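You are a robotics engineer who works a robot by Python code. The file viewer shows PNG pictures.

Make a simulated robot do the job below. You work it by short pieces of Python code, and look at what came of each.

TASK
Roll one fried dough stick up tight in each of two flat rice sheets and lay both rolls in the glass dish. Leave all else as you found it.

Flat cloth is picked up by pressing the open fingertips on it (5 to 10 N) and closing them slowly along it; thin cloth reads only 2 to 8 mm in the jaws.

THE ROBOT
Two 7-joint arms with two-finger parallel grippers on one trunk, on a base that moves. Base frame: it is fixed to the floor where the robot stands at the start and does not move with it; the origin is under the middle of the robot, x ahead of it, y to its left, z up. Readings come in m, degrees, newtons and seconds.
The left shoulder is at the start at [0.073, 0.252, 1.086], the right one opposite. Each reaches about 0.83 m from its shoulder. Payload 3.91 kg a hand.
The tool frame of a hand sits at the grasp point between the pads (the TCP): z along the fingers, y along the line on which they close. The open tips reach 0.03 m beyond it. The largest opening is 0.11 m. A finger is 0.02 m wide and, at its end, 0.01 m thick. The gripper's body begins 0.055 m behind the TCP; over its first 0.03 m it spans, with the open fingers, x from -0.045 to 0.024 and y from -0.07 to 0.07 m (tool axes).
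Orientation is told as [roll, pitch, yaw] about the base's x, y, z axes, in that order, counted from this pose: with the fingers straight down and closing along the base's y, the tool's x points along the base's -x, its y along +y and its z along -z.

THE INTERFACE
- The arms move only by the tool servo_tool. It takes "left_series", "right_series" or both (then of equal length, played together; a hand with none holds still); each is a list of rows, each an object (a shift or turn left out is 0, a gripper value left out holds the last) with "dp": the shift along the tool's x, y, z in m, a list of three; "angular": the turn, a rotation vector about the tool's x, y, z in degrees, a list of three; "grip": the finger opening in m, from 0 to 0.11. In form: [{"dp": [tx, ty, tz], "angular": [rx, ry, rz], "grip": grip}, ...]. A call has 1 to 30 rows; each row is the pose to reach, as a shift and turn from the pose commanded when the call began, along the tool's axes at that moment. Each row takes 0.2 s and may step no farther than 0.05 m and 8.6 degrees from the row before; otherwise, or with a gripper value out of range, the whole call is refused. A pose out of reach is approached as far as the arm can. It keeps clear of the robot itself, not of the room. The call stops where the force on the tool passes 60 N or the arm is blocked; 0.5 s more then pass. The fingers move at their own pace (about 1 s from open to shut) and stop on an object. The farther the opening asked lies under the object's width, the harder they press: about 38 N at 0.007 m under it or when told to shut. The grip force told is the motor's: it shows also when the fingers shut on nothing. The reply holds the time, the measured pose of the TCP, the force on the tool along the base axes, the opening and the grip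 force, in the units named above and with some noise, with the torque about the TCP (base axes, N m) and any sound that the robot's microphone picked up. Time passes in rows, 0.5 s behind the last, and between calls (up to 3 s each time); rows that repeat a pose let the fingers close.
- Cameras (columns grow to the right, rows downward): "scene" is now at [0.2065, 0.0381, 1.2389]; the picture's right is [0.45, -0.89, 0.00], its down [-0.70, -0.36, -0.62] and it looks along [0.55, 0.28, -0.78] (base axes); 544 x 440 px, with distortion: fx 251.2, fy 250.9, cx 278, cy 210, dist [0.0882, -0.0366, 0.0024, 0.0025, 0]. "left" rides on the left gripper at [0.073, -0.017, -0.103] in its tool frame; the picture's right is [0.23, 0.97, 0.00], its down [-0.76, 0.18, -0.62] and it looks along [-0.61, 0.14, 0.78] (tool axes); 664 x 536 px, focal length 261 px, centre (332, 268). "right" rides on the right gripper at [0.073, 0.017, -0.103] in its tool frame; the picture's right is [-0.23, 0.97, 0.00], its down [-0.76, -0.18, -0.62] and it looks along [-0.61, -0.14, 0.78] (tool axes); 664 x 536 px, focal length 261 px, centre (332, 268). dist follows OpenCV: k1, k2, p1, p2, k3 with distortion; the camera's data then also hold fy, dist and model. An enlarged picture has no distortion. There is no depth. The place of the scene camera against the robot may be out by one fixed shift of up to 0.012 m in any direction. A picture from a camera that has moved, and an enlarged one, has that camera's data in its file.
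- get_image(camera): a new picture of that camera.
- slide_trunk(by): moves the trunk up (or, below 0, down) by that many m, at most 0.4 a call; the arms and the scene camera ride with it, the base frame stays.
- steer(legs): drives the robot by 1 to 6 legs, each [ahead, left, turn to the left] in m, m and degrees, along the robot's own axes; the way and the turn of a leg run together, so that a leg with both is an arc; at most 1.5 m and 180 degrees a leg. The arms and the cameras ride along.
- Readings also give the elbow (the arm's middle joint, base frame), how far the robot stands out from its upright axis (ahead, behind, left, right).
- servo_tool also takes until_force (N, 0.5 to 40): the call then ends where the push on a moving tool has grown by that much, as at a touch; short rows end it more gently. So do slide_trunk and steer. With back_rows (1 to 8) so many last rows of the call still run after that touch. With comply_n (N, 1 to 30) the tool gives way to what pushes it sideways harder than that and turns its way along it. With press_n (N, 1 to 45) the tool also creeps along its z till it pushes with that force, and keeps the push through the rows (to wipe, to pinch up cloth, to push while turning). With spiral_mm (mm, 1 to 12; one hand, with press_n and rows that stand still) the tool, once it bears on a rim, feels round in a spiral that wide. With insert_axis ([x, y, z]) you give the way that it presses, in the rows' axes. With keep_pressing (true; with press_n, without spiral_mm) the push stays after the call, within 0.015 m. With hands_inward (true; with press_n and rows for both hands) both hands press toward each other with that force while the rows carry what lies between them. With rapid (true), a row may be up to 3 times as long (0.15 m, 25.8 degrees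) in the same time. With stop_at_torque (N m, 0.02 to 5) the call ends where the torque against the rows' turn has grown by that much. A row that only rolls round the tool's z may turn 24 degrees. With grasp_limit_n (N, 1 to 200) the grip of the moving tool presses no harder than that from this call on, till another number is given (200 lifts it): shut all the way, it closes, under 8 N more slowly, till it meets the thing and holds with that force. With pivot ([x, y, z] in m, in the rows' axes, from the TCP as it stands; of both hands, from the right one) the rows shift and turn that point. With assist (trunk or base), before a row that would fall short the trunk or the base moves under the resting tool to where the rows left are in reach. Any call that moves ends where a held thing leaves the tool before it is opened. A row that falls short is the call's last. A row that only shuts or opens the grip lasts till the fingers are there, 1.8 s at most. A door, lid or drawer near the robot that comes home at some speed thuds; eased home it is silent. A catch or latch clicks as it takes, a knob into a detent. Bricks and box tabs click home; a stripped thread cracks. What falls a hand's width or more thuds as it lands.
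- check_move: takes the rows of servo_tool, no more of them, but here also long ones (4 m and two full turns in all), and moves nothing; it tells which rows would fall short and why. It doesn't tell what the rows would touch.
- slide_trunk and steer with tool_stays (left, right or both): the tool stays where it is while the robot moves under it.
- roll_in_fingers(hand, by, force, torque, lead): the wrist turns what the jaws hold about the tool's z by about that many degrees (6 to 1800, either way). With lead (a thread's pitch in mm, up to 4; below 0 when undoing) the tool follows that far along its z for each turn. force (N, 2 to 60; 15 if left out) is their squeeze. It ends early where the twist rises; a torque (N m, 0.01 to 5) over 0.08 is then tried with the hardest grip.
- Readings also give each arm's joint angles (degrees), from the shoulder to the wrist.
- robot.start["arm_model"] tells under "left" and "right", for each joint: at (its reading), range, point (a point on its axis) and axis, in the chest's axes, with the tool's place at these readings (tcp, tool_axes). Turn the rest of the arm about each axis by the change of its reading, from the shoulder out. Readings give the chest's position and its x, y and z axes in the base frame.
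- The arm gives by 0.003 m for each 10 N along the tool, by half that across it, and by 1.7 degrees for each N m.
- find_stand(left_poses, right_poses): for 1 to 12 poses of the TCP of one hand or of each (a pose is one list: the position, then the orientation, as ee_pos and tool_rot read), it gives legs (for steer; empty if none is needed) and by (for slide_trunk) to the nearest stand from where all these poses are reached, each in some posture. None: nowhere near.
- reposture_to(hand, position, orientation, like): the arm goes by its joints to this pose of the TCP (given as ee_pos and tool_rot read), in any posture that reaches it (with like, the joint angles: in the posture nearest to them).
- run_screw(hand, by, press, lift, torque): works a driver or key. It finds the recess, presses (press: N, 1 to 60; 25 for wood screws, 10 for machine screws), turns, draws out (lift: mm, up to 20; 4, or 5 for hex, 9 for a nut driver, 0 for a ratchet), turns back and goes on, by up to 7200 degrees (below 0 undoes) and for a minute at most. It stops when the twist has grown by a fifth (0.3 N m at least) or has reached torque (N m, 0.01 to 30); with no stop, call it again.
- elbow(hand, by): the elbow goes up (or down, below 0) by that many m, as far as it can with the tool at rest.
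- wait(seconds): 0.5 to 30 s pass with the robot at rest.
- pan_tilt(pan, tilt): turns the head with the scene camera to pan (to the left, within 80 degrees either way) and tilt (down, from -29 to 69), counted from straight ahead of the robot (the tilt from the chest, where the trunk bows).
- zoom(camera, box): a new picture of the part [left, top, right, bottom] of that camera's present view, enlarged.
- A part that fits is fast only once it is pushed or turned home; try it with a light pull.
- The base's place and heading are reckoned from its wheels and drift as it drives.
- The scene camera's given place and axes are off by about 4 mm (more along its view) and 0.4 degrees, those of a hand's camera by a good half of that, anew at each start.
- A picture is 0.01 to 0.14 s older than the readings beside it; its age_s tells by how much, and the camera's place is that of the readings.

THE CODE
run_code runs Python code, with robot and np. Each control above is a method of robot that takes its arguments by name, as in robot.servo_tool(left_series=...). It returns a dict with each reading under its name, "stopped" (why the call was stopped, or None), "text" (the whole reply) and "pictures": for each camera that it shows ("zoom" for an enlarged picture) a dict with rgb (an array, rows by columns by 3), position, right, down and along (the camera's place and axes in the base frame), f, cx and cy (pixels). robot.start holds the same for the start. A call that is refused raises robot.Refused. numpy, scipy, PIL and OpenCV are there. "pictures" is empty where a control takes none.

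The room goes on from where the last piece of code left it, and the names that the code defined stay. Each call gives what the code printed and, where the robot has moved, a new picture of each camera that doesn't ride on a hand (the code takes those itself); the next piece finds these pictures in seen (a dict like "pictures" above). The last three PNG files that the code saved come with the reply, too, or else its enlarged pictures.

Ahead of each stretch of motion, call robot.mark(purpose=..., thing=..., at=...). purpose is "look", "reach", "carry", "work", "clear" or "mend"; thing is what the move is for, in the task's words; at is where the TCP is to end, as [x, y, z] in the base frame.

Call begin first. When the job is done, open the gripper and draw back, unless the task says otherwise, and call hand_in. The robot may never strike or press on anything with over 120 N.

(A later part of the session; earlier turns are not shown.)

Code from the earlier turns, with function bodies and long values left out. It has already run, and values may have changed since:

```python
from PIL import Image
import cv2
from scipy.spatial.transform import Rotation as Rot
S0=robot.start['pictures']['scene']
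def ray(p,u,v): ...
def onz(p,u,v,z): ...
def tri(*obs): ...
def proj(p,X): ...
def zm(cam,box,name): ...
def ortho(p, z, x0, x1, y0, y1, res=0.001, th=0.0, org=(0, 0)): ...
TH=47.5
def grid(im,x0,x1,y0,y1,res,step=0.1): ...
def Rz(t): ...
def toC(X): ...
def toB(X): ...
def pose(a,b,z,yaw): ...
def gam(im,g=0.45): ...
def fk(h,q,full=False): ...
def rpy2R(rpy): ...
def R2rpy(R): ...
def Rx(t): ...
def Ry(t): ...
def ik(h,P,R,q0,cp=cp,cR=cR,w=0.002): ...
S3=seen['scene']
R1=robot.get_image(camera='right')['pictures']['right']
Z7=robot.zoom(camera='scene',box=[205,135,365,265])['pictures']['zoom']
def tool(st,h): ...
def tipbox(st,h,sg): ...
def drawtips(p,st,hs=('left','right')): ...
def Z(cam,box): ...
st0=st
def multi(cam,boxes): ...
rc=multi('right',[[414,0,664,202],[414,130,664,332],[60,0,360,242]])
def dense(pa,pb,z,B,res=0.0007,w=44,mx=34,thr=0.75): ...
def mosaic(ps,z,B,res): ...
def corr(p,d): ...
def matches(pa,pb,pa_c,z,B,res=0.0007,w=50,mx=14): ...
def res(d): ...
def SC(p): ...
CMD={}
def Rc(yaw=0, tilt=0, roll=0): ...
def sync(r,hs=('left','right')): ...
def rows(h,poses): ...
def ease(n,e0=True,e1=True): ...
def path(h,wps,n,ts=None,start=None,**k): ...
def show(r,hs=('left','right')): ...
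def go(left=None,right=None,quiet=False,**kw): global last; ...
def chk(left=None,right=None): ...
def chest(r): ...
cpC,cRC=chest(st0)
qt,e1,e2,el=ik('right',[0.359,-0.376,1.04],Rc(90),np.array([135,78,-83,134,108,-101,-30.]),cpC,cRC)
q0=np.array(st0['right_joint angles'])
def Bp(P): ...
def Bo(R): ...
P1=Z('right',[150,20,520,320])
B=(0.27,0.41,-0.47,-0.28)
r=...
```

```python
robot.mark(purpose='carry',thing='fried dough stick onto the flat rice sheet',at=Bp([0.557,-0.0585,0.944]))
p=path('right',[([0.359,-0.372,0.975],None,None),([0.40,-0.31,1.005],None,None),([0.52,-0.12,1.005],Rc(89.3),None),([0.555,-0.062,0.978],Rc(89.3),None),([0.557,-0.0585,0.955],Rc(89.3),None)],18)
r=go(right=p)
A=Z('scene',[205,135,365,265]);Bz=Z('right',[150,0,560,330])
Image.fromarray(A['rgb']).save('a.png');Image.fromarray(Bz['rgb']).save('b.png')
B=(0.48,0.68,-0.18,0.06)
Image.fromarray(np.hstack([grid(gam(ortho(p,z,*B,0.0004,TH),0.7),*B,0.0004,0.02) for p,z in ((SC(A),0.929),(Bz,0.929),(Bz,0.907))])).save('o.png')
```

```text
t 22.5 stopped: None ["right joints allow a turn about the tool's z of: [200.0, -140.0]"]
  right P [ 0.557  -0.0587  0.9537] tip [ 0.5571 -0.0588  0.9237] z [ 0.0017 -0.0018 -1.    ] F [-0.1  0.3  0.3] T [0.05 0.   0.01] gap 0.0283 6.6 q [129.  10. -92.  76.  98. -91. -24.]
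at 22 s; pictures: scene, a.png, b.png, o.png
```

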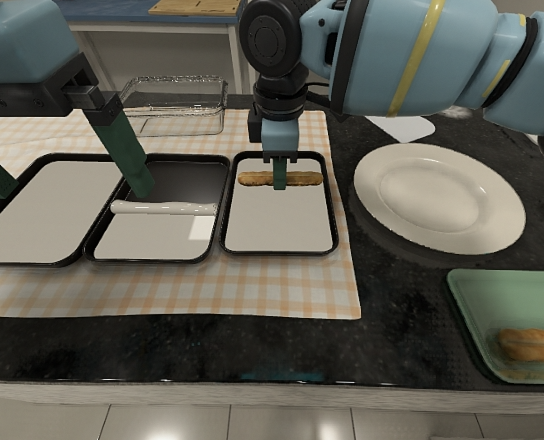

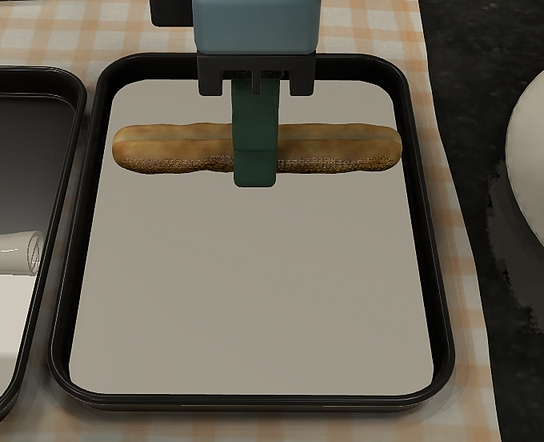

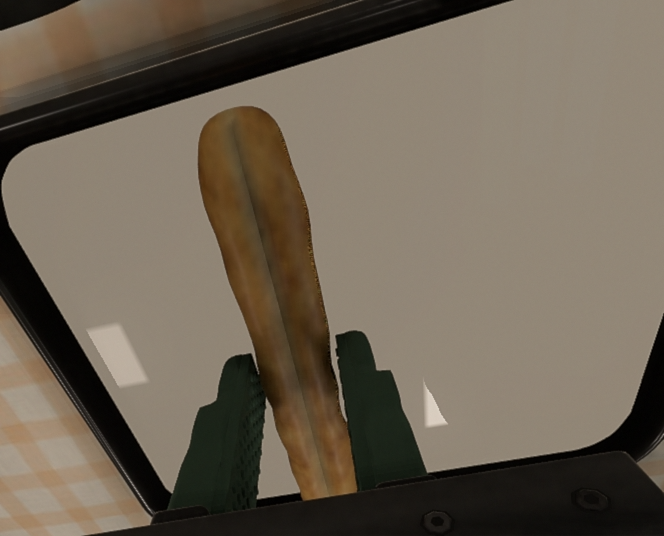

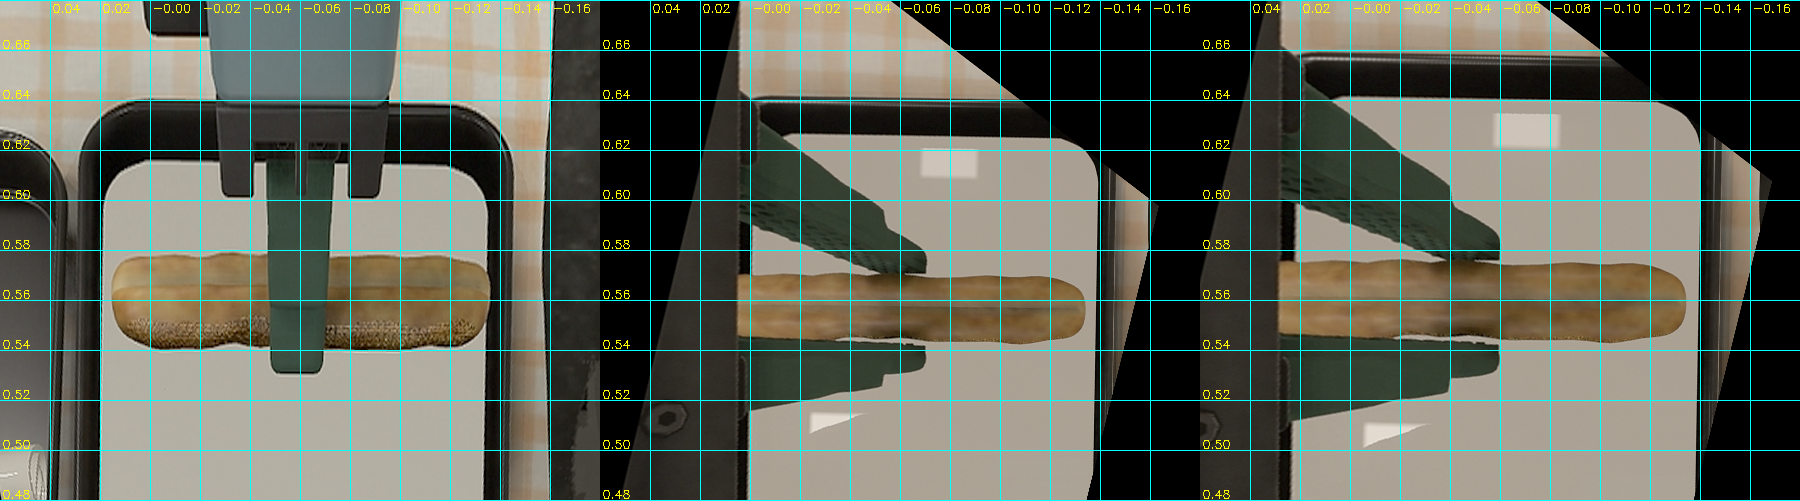

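```python
def Zat(cam,X,w):
    p=robot.get_image(camera=cam)['pictures'][cam]
    if cam=='scene': p=SC(p)
    u,v=proj(p,toB(X))[0];H,W=p['rgb'].shape[:2];h=w*H/W
    u=np.clip(u,w/2,W-w/2);v=np.clip(v,h/2,H-h/2)
    z=Z(cam,[u-w/2,v-h/2,u+w/2,v+h/2])
    return SC(z) if cam=='scene' else z
def hs(name,*ims,g=0.75):
    ims=[i['rgb'] if isinstance(i,dict) else i for i in ims];H=max(i.shape[0] for i in ims)
    Image.fromarray(gam(np.hstack([cv2.resize(i,(int(i.shape[1]*H/i.shape[0]),H),interpolation=cv2.INTER_CUBIC) for i in ims]),g)).save(name)
a=Zat('scene',[0.557,-0.058,0.927],95);b=Zat('right',[0.557,-0.11,0.927],130);c=Zat('left',[0.557,-0.03,0.927],130)
hs('a.png',a,b,c)
```

```text
at 22 s; pictures: a.png
```

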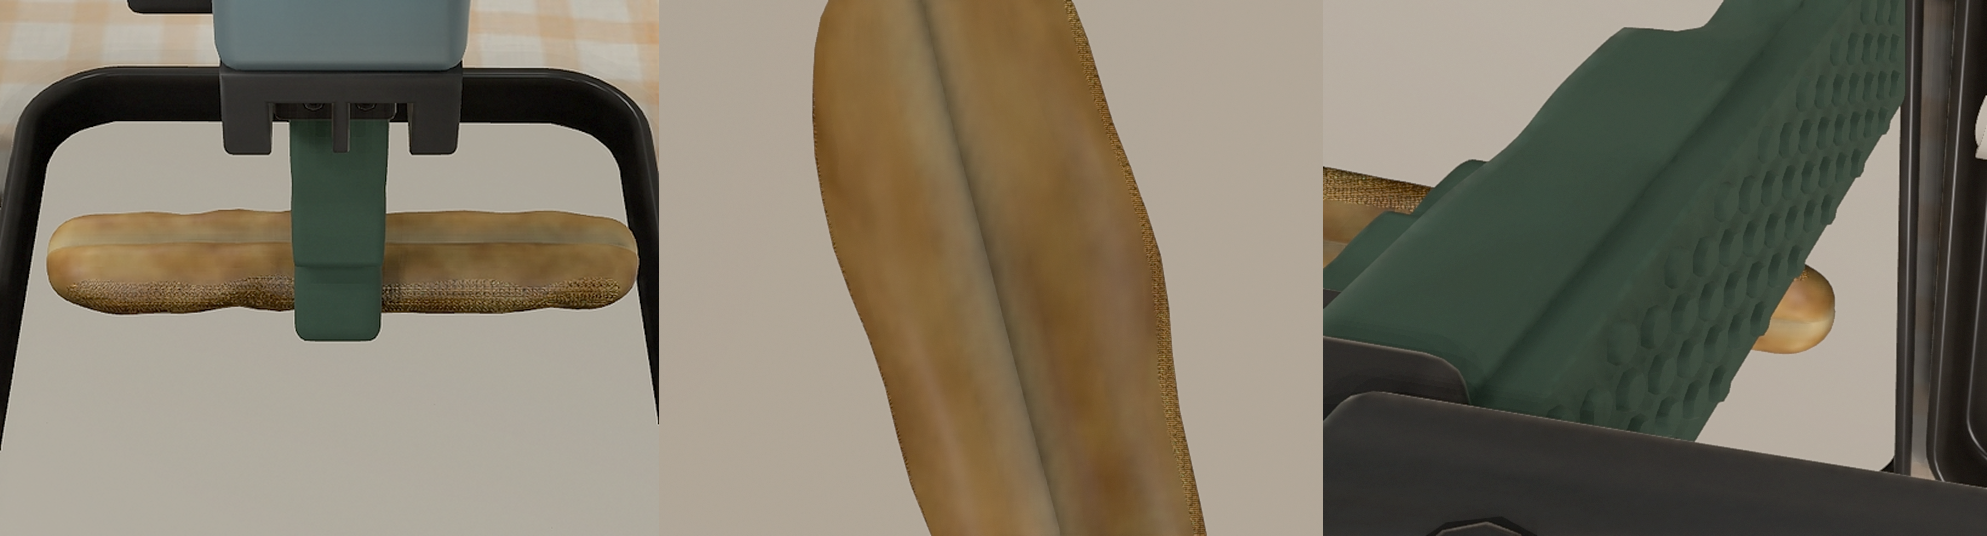

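```python
r=go(right=path('right',[([0.557,-0.0580,0.9385],None,None)],6),until_force=3.5)
a=Zat('scene',[0.557,-0.058,0.917],95);b=Zat('right',[0.557,-0.11,0.917],200)
hs('a.png',a,b)
```

```text
t 24.2 stopped: stopped in row 6 (right hand): the force on the tool changed by as much as was asked; the commanded pose now lies on the row's line, as far along as the tool got ["right joints allow a turn about the tool's z of: [200.0, -140.0]", "stopped in row 6 (right hand): the force on the tool changed by as much as was asked; the commanded pose now lies on the row's line, as far along as the tool got"]
  right P [ 0.5568 -0.0593  0.9415] tip [ 0.5569 -0.0593  0.9115] z [ 0.0017 -0.0018 -1.    ] F [ 0.7 -0.3  0.1] T [ 0.01 -0.01  0.  ] gap 0.0284 7.1 q [127.  10. -92.  76.  97. -90. -24.]
at 24 s; pictures: scene, a.png
```

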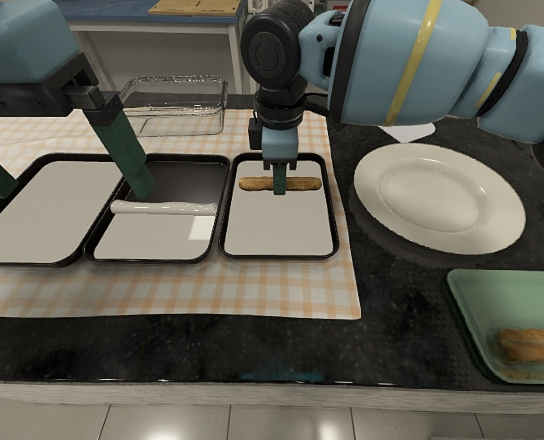

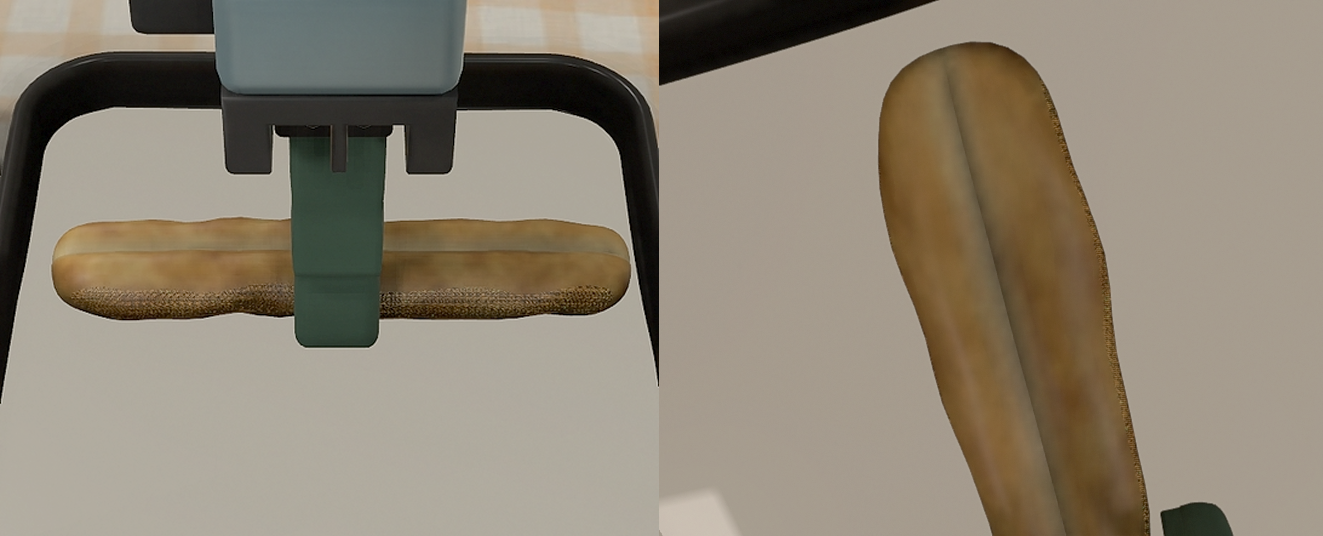

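```python
A2=SC(Z('scene',[205,135,365,265]))
B=(0.38,0.70,-0.18,0.08)
ims=[grid(gam(ortho(p,0.907,*B,0.0005,TH),0.6),*B,0.0005,0.02) for p in (SC(Z7),SC(A),A2)]
Image.fromarray(np.hstack(ims)).save('o.png')
S4=robot.get_image(camera='scene')['pictures']['scene']
d=np.dstack([cv2.cvtColor(S3['rgb'],7),cv2.cvtColor(S4['rgb'],7),cv2.cvtColor(S4['rgb'],7)])
Image.fromarray(cv2.resize(d,None,fx=2.5,fy=2.5)).save('a.png')
print(S3['position'],S4['position'],S3['along'],S4['along'])
```

```text
[0.18   0.1305 1.241 ] [0.1795 0.13   1.2437] [ 0.4332  0.4725 -0.7676] [ 0.4332  0.4725 -0.7675]
at 24 s; pictures: o.png, a.png
```

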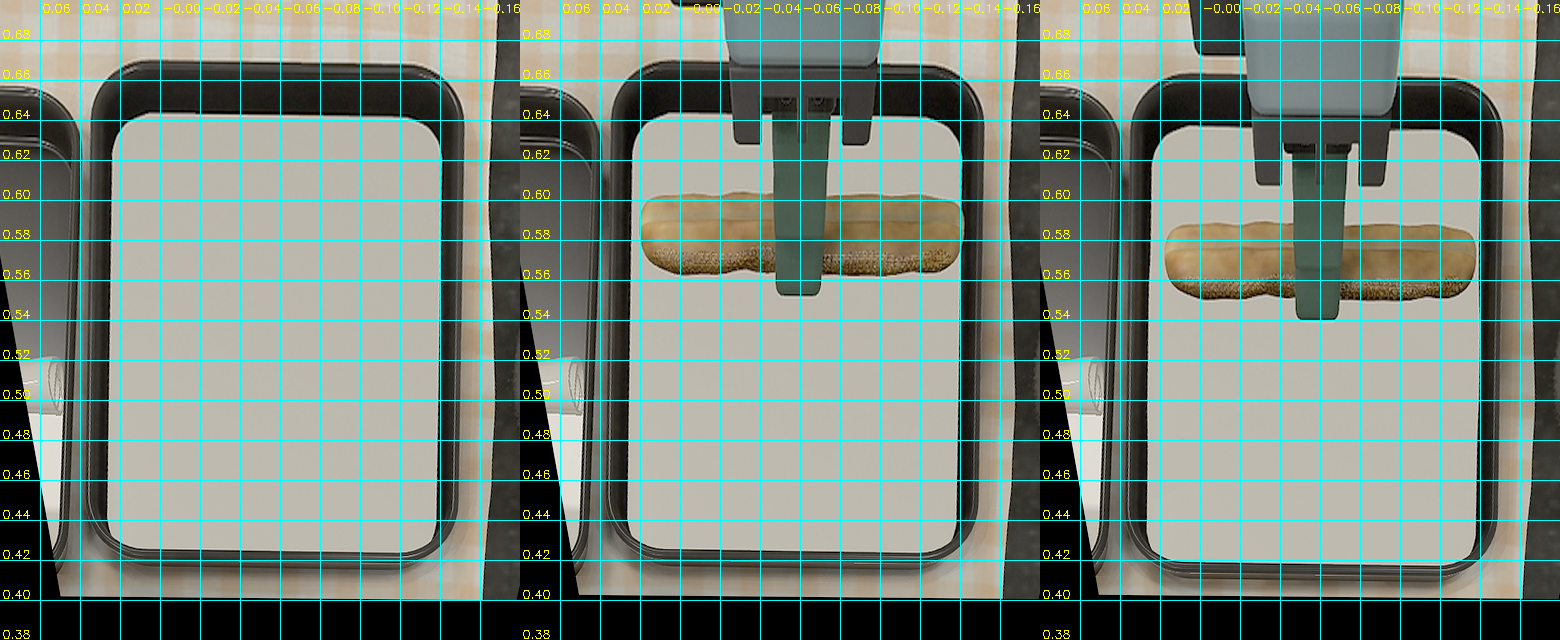

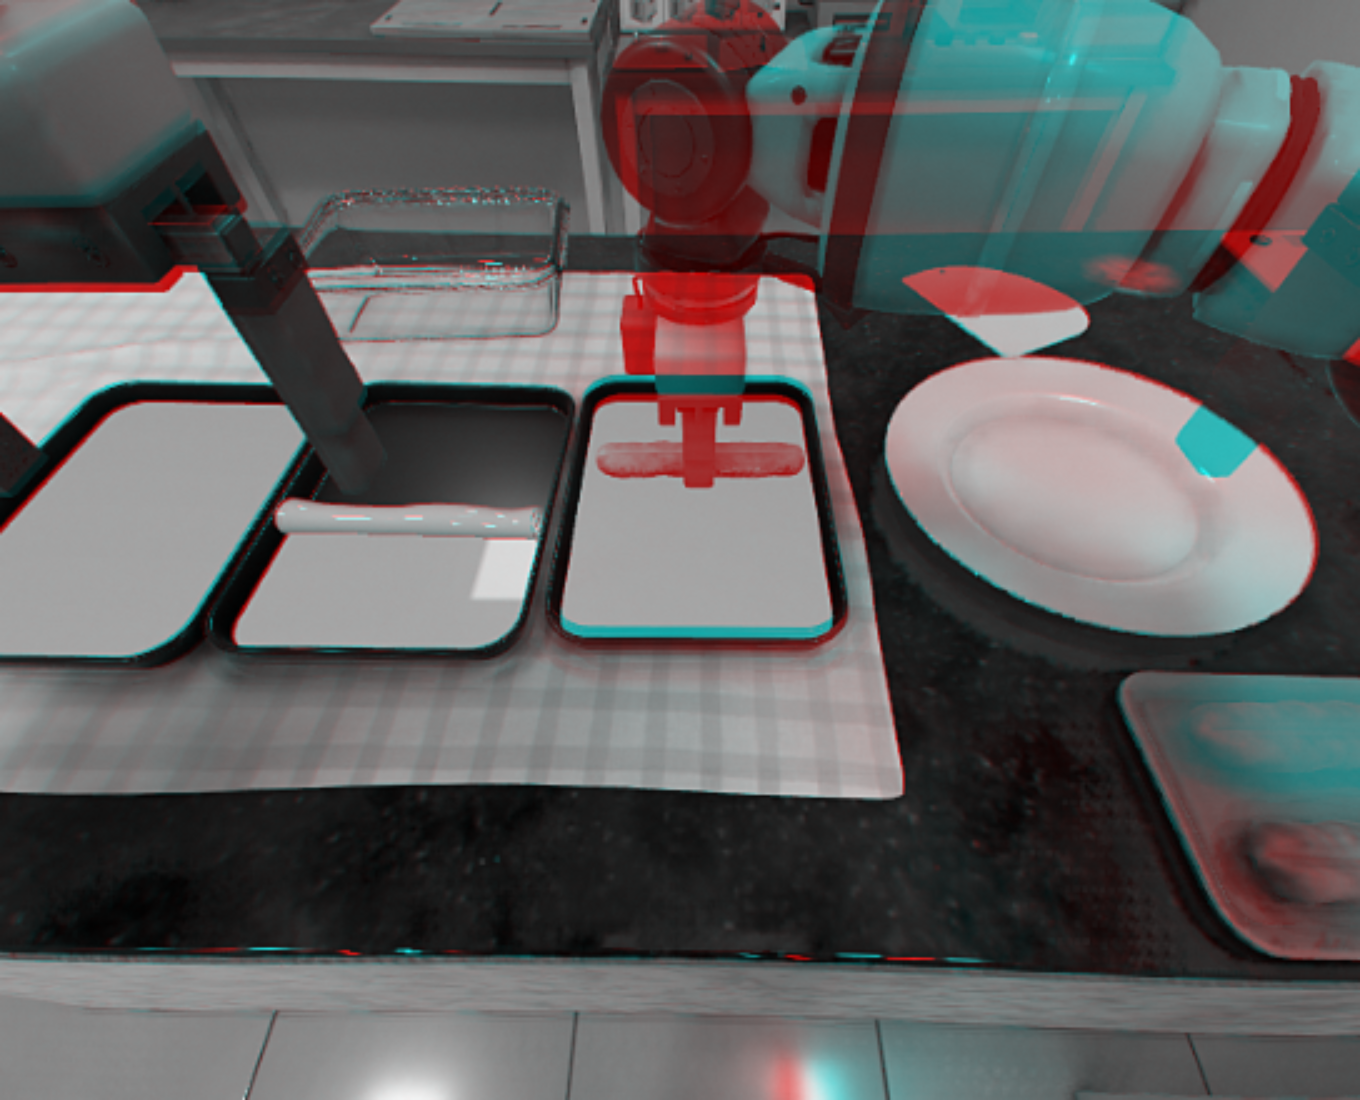

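```python
Bz2=Z('right',[150,0,560,330]);R2=robot.get_image(camera='right')['pictures']['right']
B=(0.38,0.70,-0.18,0.08)
ims=[grid(gam(ortho(p,0.907,*B,0.0005,TH),0.6),*B,0.0005,0.02) for p in (Bz,R2,Bz2)]
Image.fromarray(np.hstack(ims)).save('o.png')
hs('a.png',Bz,Bz2,R2)
print(last['text'])
```

```text
time: 24.2
left_ee_pos: [0.1743, 0.3788, 1.0962]
left_tool_rot: [0.0, 0.0, 47.4]
left_wrist_force: [0.4, -0.4, 0.1]
left_ft_torque: [0.01, 0.0, 0.01]
left_finger_gap: 0.1099
left_grip_force: 0.0
left_joint angles: [144.7, 42.9, -81.4, 116.8, 117.8, -103.4, 78.6]
left_elbow: [-0.0935, 0.5099, 1.1994]
right_ee_pos: [0.4199, 0.3705, 0.9415]
right_tool_rot: [-0.1, 0.1, 136.9]
right_wrist_force: [0.7, 0.3, 0.1]
right_ft_torque: [0.01, 0.0, 0.0]
right_finger_gap: 0.0284
right_grip_force: 7.1
right_joint angles: [127.4, 10.2, -92.5, 76.2, 96.6, -90.4, -23.5]
right_elbow: [0.5141, 0.0752, 1.126]
right joints allow a turn about the tool's z of: [200.0, -140.0]
trunk travel left (down, up): [-0.353, 0.162]
robot x, y, heading: [0.0333, -0.03, 47.2]
stands out: [0.613, 0.306, 0.524, 0.347]
chest position: [0.0705, 0.0123, 1.0988]
chest axes: [[0.5825, 0.6341, -0.5085], [-0.7364, 0.6765, 0.0], [0.344, 0.3745, 0.861]]
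head pan, tilt: [0.1, 50.1]
stopped in row 6 (right hand): the force on the tool changed by as much as was asked; the commanded pose now lies on the row's line, as far along as the tool got
at 24 s; pictures: o.png, a.png
```

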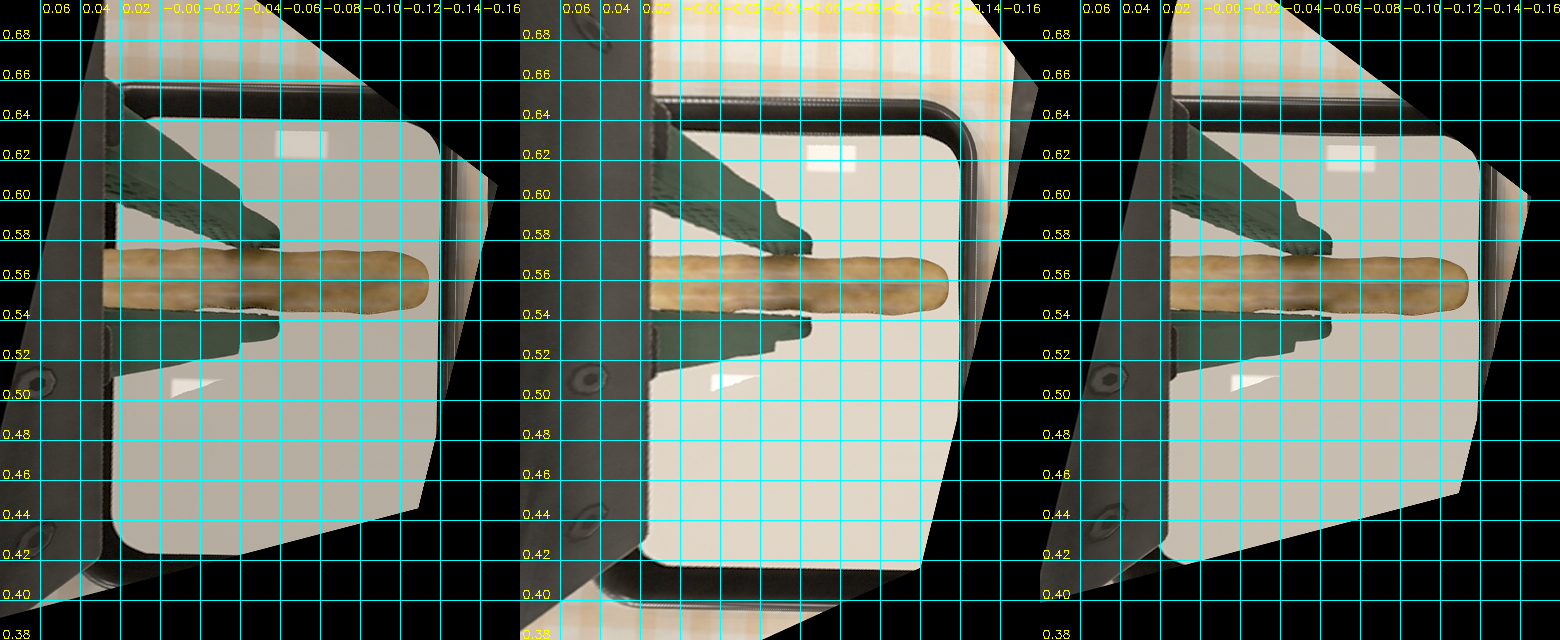

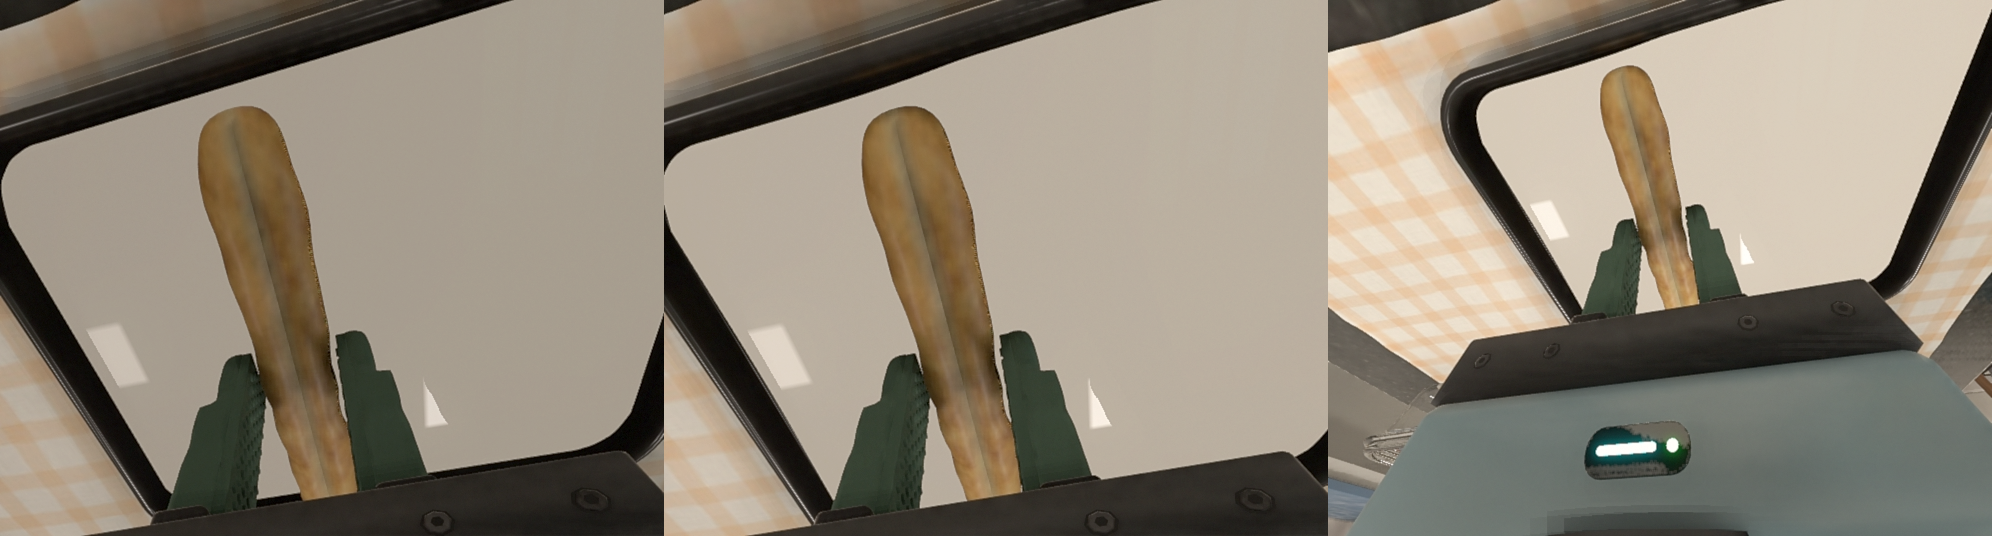

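```python
robot.mark(purpose='mend',thing='fried dough stick on the rice sheet',at=Bp([0.545,-0.0585,0.9425]))
r=go(right=path('right',[([0.555,-0.0585,0.947],Rc(89.3),None),([0.547,-0.0585,0.947],None,None),([0.545,-0.0585,0.9428],None,None)],6))
robot.mark(purpose='clear',thing='fried dough stick',at=Bp([0.545,-0.0585,0.975]))
P,R,_=CMD['right']
r=go(right=[(P,R,0.044),(P,R,0.044),(P,R,0.044)]+path('right',[([0.547,-0.0595,0.978],None,None)],4))
A2=SC(Z('scene',[205,135,365,265]));R2=robot.get_image(camera='right')['pictures']['right'];Bz2=Z('right',[150,0,560,330])
B=(0.38,0.70,-0.18,0.08)
ims=[grid(gam(ortho(p,z,*B,0.0005,TH),0.6),*B,0.0005,0.02) for p,z in ((A2,0.907),(R2,0.907),(Bz2,0.917))]
Image.fromarray(np.hstack(ims)).save('o.png')
hs('a.png',A2,Bz2)
```

```text
t 25.9 stopped: None ["right joints allow a turn about the tool's z of: [190.0, -150.0]"]
  right P [ 0.5448 -0.0575  0.9421] tip [ 0.5449 -0.0576  0.9121] z [ 0.0017 -0.0018 -1.    ] F [-0.5 -0.3 -1.3] T [0.01 0.01 0.  ] gap 0.0283 7.1 q [127.  11. -92.  80.  96. -90. -21.]
t 28.0 stopped: None ["right joints allow a turn about the tool's z of: [220.0, -150.0]"]
  right P [ 0.5474 -0.0588  0.9774] tip [ 0.5475 -0.0588  0.9474] z [ 0.0017 -0.0018 -1.    ] F [ 0.4  0.3 -0.3] T [-0.02  0.01  0.01] gap 0.0441 0.1 q [130.  11. -90.  78.  98. -94. -22.]
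at 28 s; pictures: scene, o.png, a.png
```

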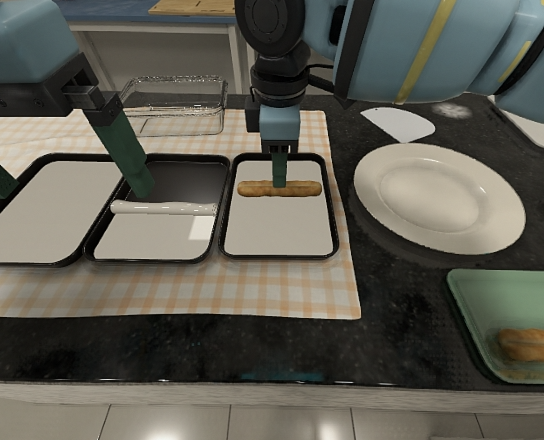

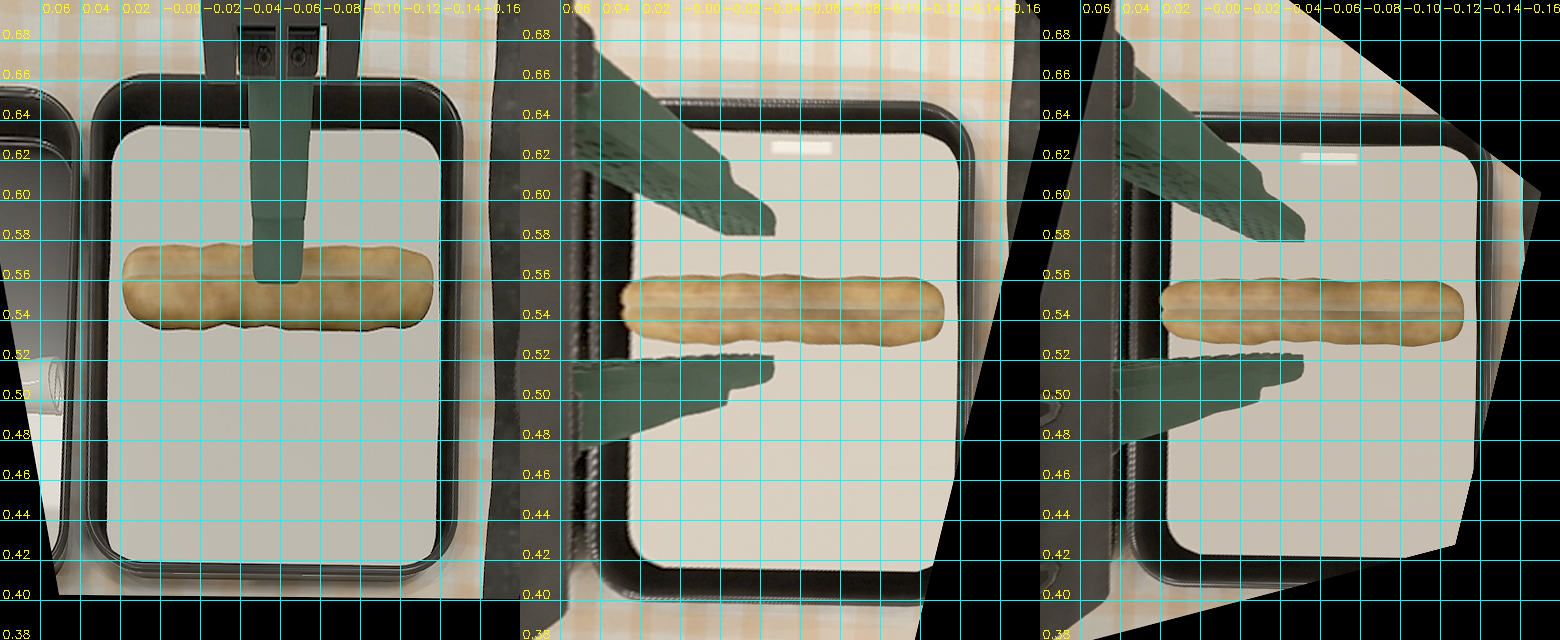

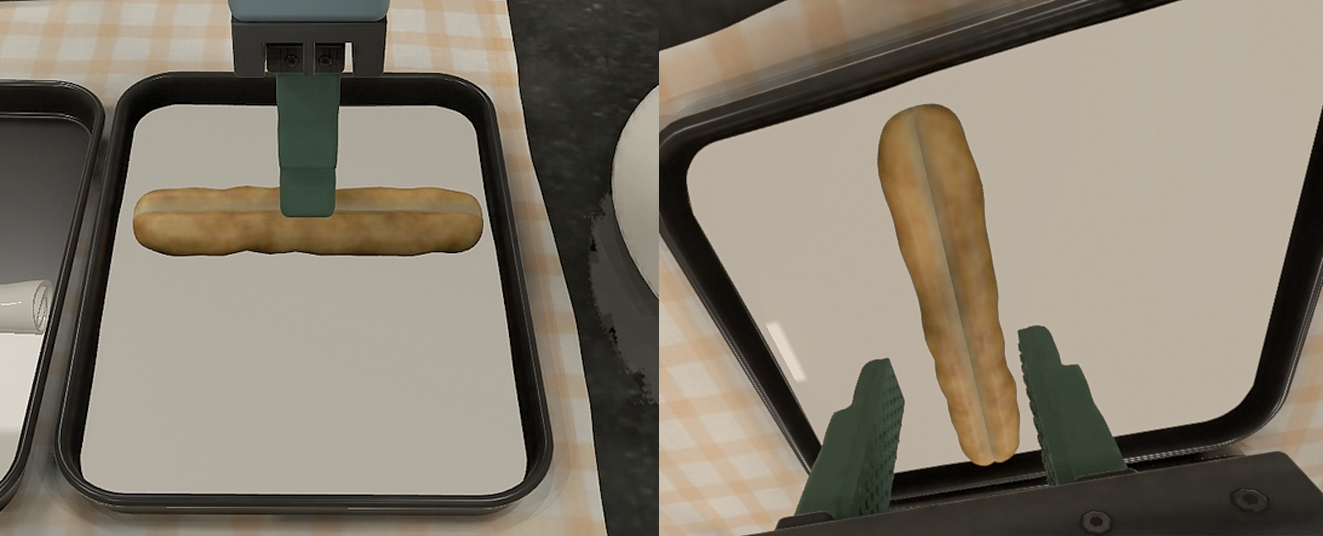

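```python
YAW=-0.8
def W(a,b,z,o=(0.6345,-0.0585)):   # a: from the far edge (+ = away), b: from the sheet's middle
    return Rz(YAW)@np.array([a,b,z])+np.array([o[0],o[1],0])
def HP(h,a,b,z,tilt=0,roll=0,g=None,o=None):  # pose from the fingertips' middle
    sg=1 if h=='left' else -1
    R=Rz(YAW)@Rc(-90*sg,tilt,-roll*sg)
    T=W(a,sg*b,z) if o is None else W(a,sg*b,z,o)
    return (T-0.03*R[:,2],R,g)
sync(last,['left'])
for b,roll in ((0.05,0),(0.053,3),(0.05,5),(0.048,8),(0.055,6)):
    print(b,roll)
    chk(**{h:[HP(h,-0.027,b+0.02,0.95,0,roll),HP(h,-0.027,b,0.905,0,roll),HP(h,-0.09,b,0.935,-40,roll),HP(h,-0.18,b,0.92,0,roll)] for h in ('left','right')})
```

```text
0.05 0
every row is in reach
0.053 3
every row is in reach
0.05 5
every row is in reach
0.048 8
every row is in reach
0.055 6
every row is in reach
at 28 s; pictures: scene
```

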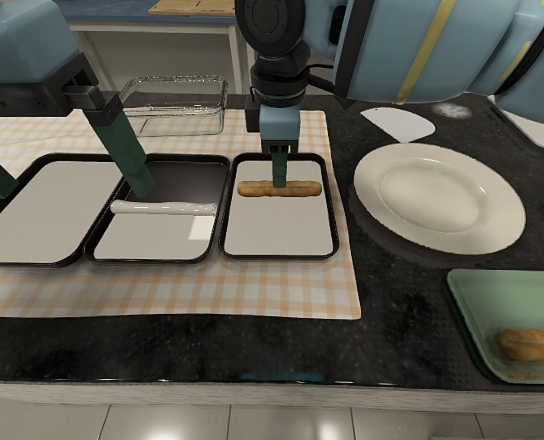

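```python
for b,roll in ((0.02,0),(0.04,0),(0.045,0)):
    print(b,roll)
    chk(**{h:[HP(h,-0.027,b+0.05,0.95,0,roll),HP(h,-0.027,b,0.905,0,roll)] for h in ('left','right')})
S4=SC(robot.get_image(camera='scene')['pictures']['scene'])
zz=SC(Z('scene',[190,0,390,200]));im=gam(zz['rgb'],0.6).copy()
P,R=tool(last,'right')
for zt in (-0.055,-0.085,-0.135,-0.19):
    for x in (-0.06,-0.05,-0.04,0,0.04):
        u,v=proj(zz,P+R@np.array([x,0,zt]))[0];cv2.circle(im,(int(u),int(v)),2,(255,0,0),-1)
Image.fromarray(im).save('a.png')
```

```text
0.02 0
left hand would fall short: row 2 (row 2: the arm would meet the other arm; short by 0.031 m and 0.0 degrees; the last pose is in reach with the trunk moved by 0.1 m; with assist the robot looks for a place from which the rows are in reach)
right hand would fall short: row 2 (row 2: the arm would meet the other arm; short by 0.022 m and 0.0 degrees; another posture of the arm reaches the last pose; with assist the robot looks for a place from which the rows are in reach)
0.04 0
every row is in reach
0.045 0
every row is in reach
at 28 s; pictures: scene, a.png
```

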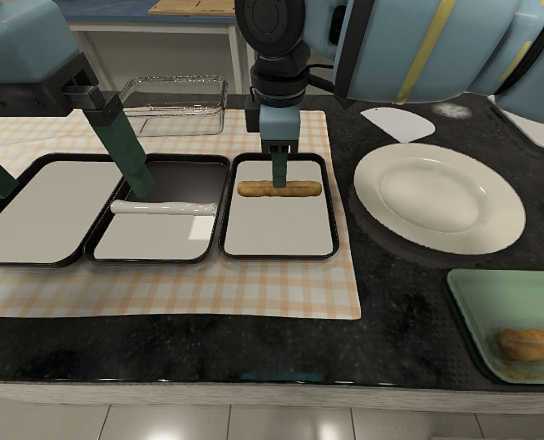

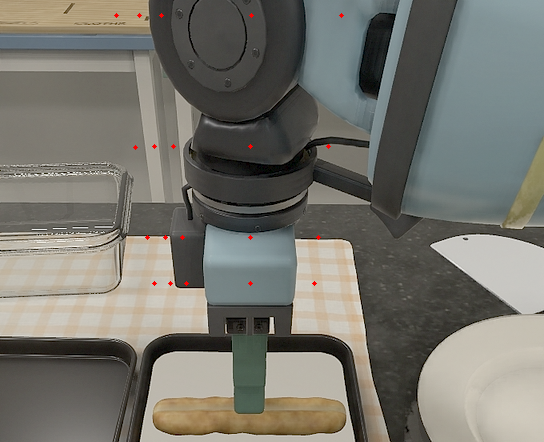

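```python
HB,HR=0.052,2
robot.mark(purpose='reach',thing='far edge of the rice sheet',at=Bp(HP('right',-0.027,HB,0.906,0,HR)[0]))
pl=path('left',[HP('left',-0.06,HB+0.04,0.985,0,HR,0.035),HP('left',-0.029,HB,0.932,0,HR,0.028)],16)
pr=path('right',[HP('right',-0.04,HB-0.005,0.95,0,HR,0.03),HP('right',-0.029,HB,0.932,0,HR,0.028)],16)
r=go(left=pl,right=pr)
Hl=Zat('left',W(-0.02,0.04,0.91),300);Hr=Zat('right',W(-0.02,-0.04,0.91),300)
B=(0.56,0.68,-0.16,0.04)
Image.fromarray(np.hstack([grid(gam(ortho(p,0.907,*B,0.00025,TH),0.5),*B,0.00025,0.01) for p in (Hl,Hr)])).save('o.png')
hs('a.png',Hl,Hr,g=0.5)
print(toC(Hl['position']),toC(Hr['position']))
```

```text
Traceback (most recent call last):
  File "code30", line 6, in <module>
    r=go(left=pl,right=pr)
  File "code18", line 42, in go
    r=robot.servo_tool(**a,**kw);last=r
Refused: row 3 steps farther than a row can; nothing moved
at 28 s; pictures: scene
```

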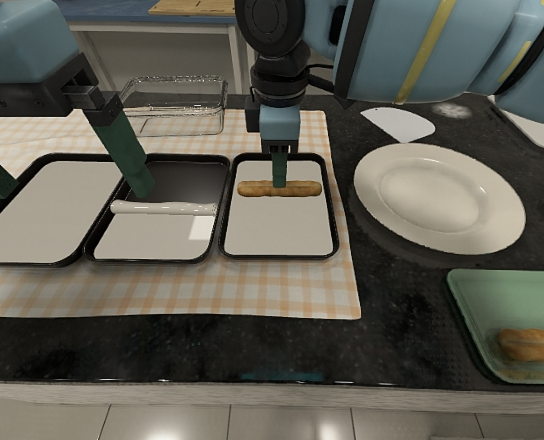

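```python
def steps(h,p):
    q=[CMD[h]]+list(p)
    return max(np.linalg.norm(np.array(b[0])-a[0]) for a,b in zip(q,q[1:])),max(np.degrees(Rot.from_matrix(a[1].T@b[1]).magnitude()) for a,b in zip(q,q[1:]))
w1=HP('left',-0.06,HB+0.04,0.985,0,HR,0.035);w1=(w1[0],Rz(12)@w1[1],w1[2])
for n in range(16,31):
    pl=path('left',[w1,HP('left',-0.029,HB,0.932,0,HR,0.028)],n)
    if steps('left',pl)[1]<8.4: break
print(n,steps('left',pl))
pr=path('right',[HP('right',-0.04,HB-0.005,0.95,0,HR,0.03),HP('right',-0.029,HB,0.932,0,HR,0.028)],n)
r=go(left=pl,right=pr)
Hl=Zat('left',W(-0.02,0.04,0.91),300);Hr=Zat('right',W(-0.02,-0.04,0.91),300)
B=(0.56,0.68,-0.16,0.04)
Image.fromarray(np.hstack([grid(gam(ortho(p,0.907,*B,0.00025,TH),0.5),*B,0.00025,0.01) for p in (Hl,Hr)])).save('o.png')
hs('a.png',Hl,Hr,g=0.5)
print(toC(Hl['position']),toC(Hr['position']))
```

```text
18 (np.float64(0.022713122176900323), np.float64(8.005988753828266))
t 32.3 stopped: None ["left joints allow a turn about the tool's z of: [130.0, -210.0]", "right joints allow a turn about the tool's z of: [210.0, -130.0]"]
  left P [ 0.6071 -0.0051  0.9615] tip [ 0.6071 -0.0061  0.9315] z [ 0.0014 -0.0314 -0.9995] F [0.6 0.3 0.5] T [-0.01  0.01  0.02] gap 0.029 0.0 q [126.  10. -87.  64.  94. -94. -36.]
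  right P [ 0.6044 -0.1098  0.9618] tip [ 0.6044 -0.1088  0.9318] z [ 0.0006  0.0349 -0.9994] F [-0.4  0.4  0.4] T [0.02 0.02 0.  ] gap 0.029 0.0 q [128.  14. -90.  68.  97. -92. -35.]
[0.5911 0.0714 1.0615] [ 0.5869 -0.1868  1.0623]
at 32 s; pictures: scene, o.png, a.png
```

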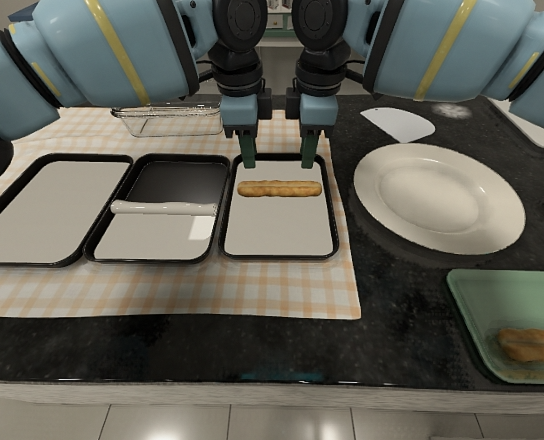

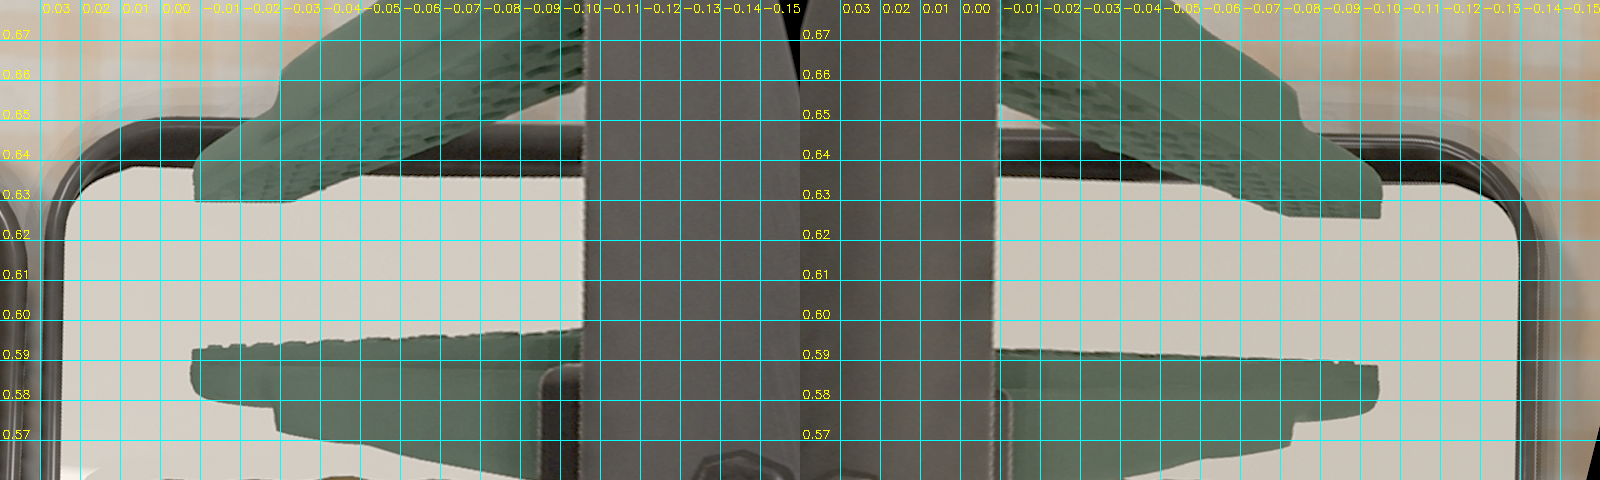

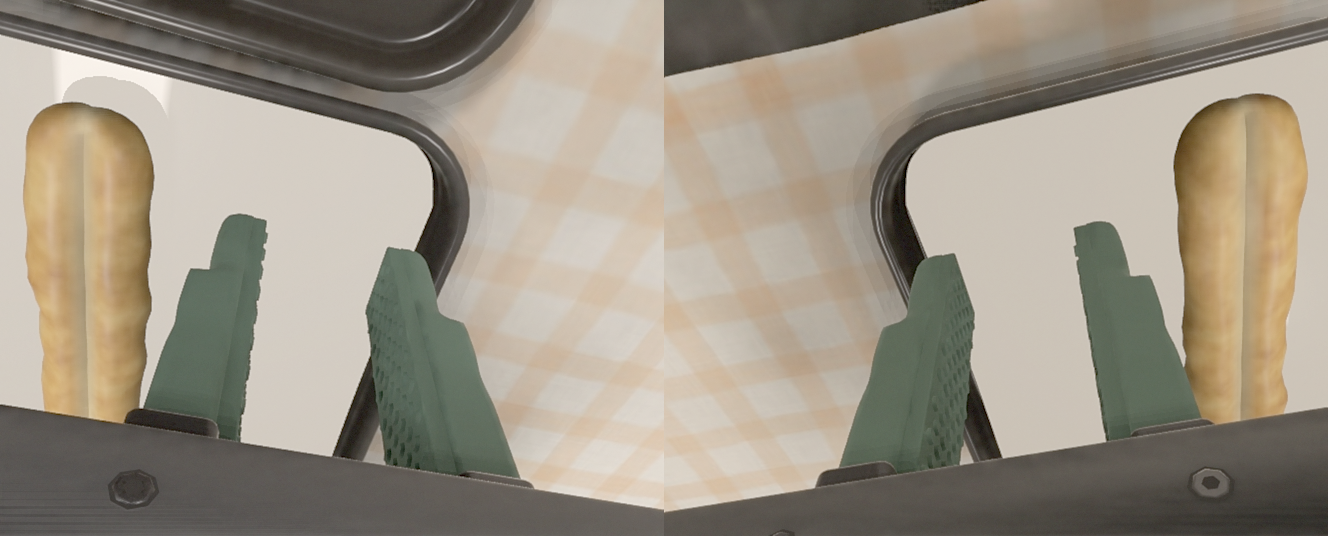

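```python
def shift(h,d,g=None): P,R,_=CMD[h];return (P+np.array(d,float),R,g)
H2=('left','right')
def tipz(h): P,R,_=CMD[h];return (P+0.03*R[:,2])[2]
r=go(**{h:path(h,[shift(h,[0.0035 if h=='left' else 0.0025,0,0.916-tipz(h)]),shift(h,[0.0035 if h=='left' else 0.0025,0,0.899-tipz(h)])],10,ts=[0,1,2.3]) for h in H2},until_force=3)
Hl=Zat('left',W(-0.02,0.04,0.91),260);Hr=Zat('right',W(-0.02,-0.04,0.91),260)
hs('a.png',Hl,Hr,g=0.6)
hs('b.png',Zat('scene',W(-0.04,0,0.91),130))
```

```text
t 34.5 stopped: stopped in row 9 (left hand): the force on the tool changed by as much as was asked; the commanded pose now lies on the row's line, as far along as the tool got ["left joints allow a turn about the tool's z of: [130.0, -210.0]", "right joints allow a turn about the tool's z of: [210.0, -130.0]", "stopped in row 9 (left hand): the force on the tool changed by as much as was asked; the commanded pose now lies on the row's line, as far along as the tool got"]
  left P [ 0.6105 -0.0043  0.936 ] tip [ 0.6106 -0.0052  0.906 ] z [ 0.0031 -0.0315 -0.9995] F [-0.3 -0.3  1.1] T [ 0.02 -0.04 -0.01] gap 0.0248 0.3 q [123.  10. -88.  64.  92. -92. -36.]
  right P [ 0.6063 -0.1096  0.936 ] tip [ 0.6064 -0.1085  0.906 ] z [ 0.0041  0.0366 -0.9993] F [-0.5 -0.2  0.5] T [0.01 0.01 0.  ] gap 0.0261 0.2 q [125.  14. -91.  68.  95. -90. -35.]
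at 35 s; pictures: scene, a.png, b.png
```

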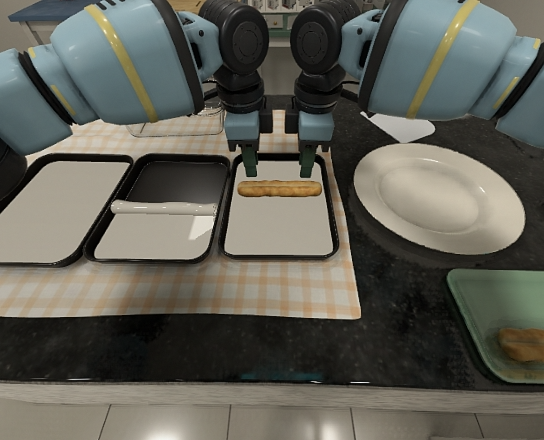

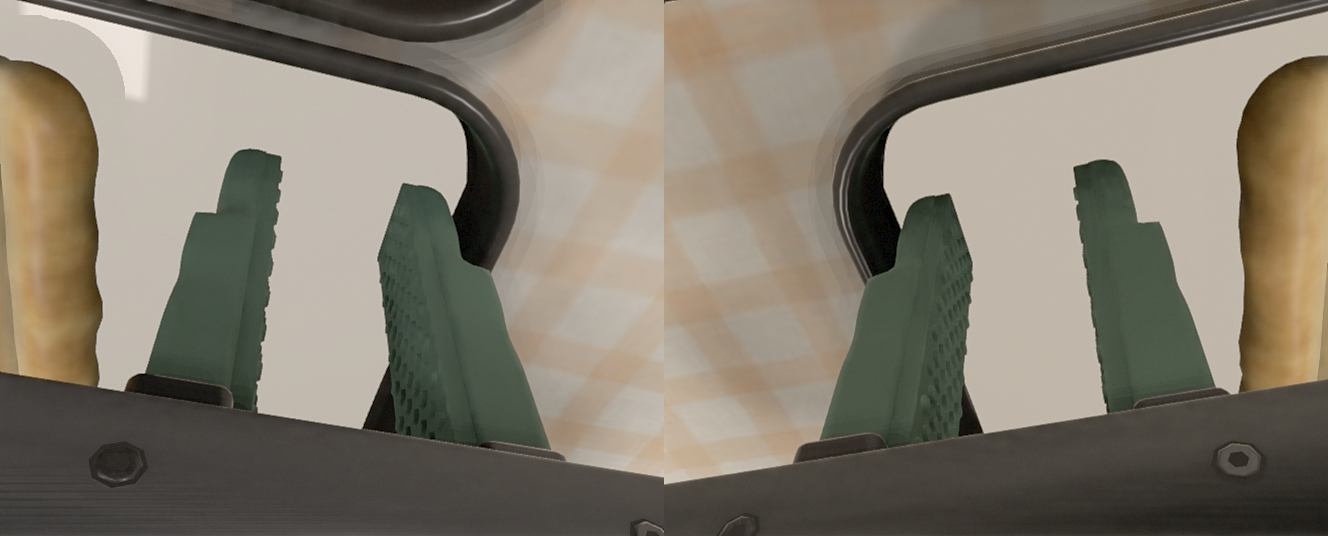

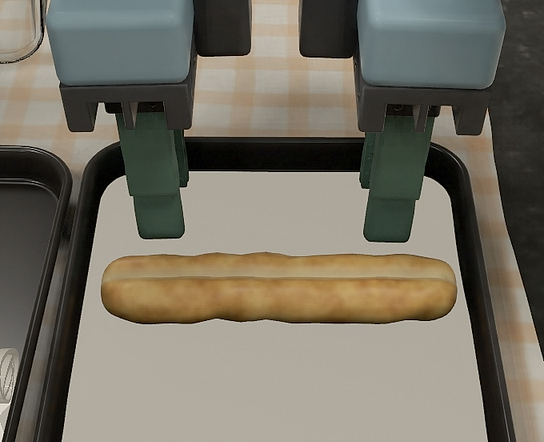

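```python
robot.mark(purpose='work',thing='pinch the edge of the rice sheet',at=Bp(shift('right',[-0.01,0,0])[0]))
def pinch_rows(h,g0):
    out=[shift(h,[0,0,0])]*5
    gs=list(np.arange(g0-0.004,0.003,-0.004))[:5]+[0.0]
    while len(gs)<6: gs.append(0.0)
    for g in gs: out.append(shift(h,[-(g0-max(g,0.004))/2,0,0],g))
    return out+[out[-1]]*2
r=go(left=pinch_rows('left',0.025),right=pinch_rows('right',0.026),press_n=6,grasp_limit_n=15)
Hl=Zat('left',W(-0.03,0.04,0.91),220);Hr=Zat('right',W(-0.03,-0.04,0.91),220)
hs('a.png',Hl,Hr,g=0.7)
hs('b.png',Zat('scene',W(-0.04,0,0.91),110))
```

```text
t 37.7 stopped: None ["left joints allow a turn about the tool's z of: [130.0, -210.0]", "right joints allow a turn about the tool's z of: [200.0, -140.0]"]
  left P [ 0.599  -0.0051  0.9359] tip [ 0.5992 -0.0061  0.9059] z [ 0.0066 -0.0332 -0.9994] F [0.1 0.2 7.2] T [0.06 0.02 0.01] gap 0.0001 28.5 q [123.  11. -88.  68.  92. -92. -34.]
  right P [ 0.5968 -0.1092  0.9354] tip [ 0.5971 -0.1082  0.9054] z [ 0.0094  0.033  -0.9994] F [1.9 0.6 6.4] T [-0.03 -0.01  0.02] gap 0.0029 17.4 q [125.  15. -91.  72.  94. -90. -32.]
at 38 s; pictures: scene, a.png, b.png
```

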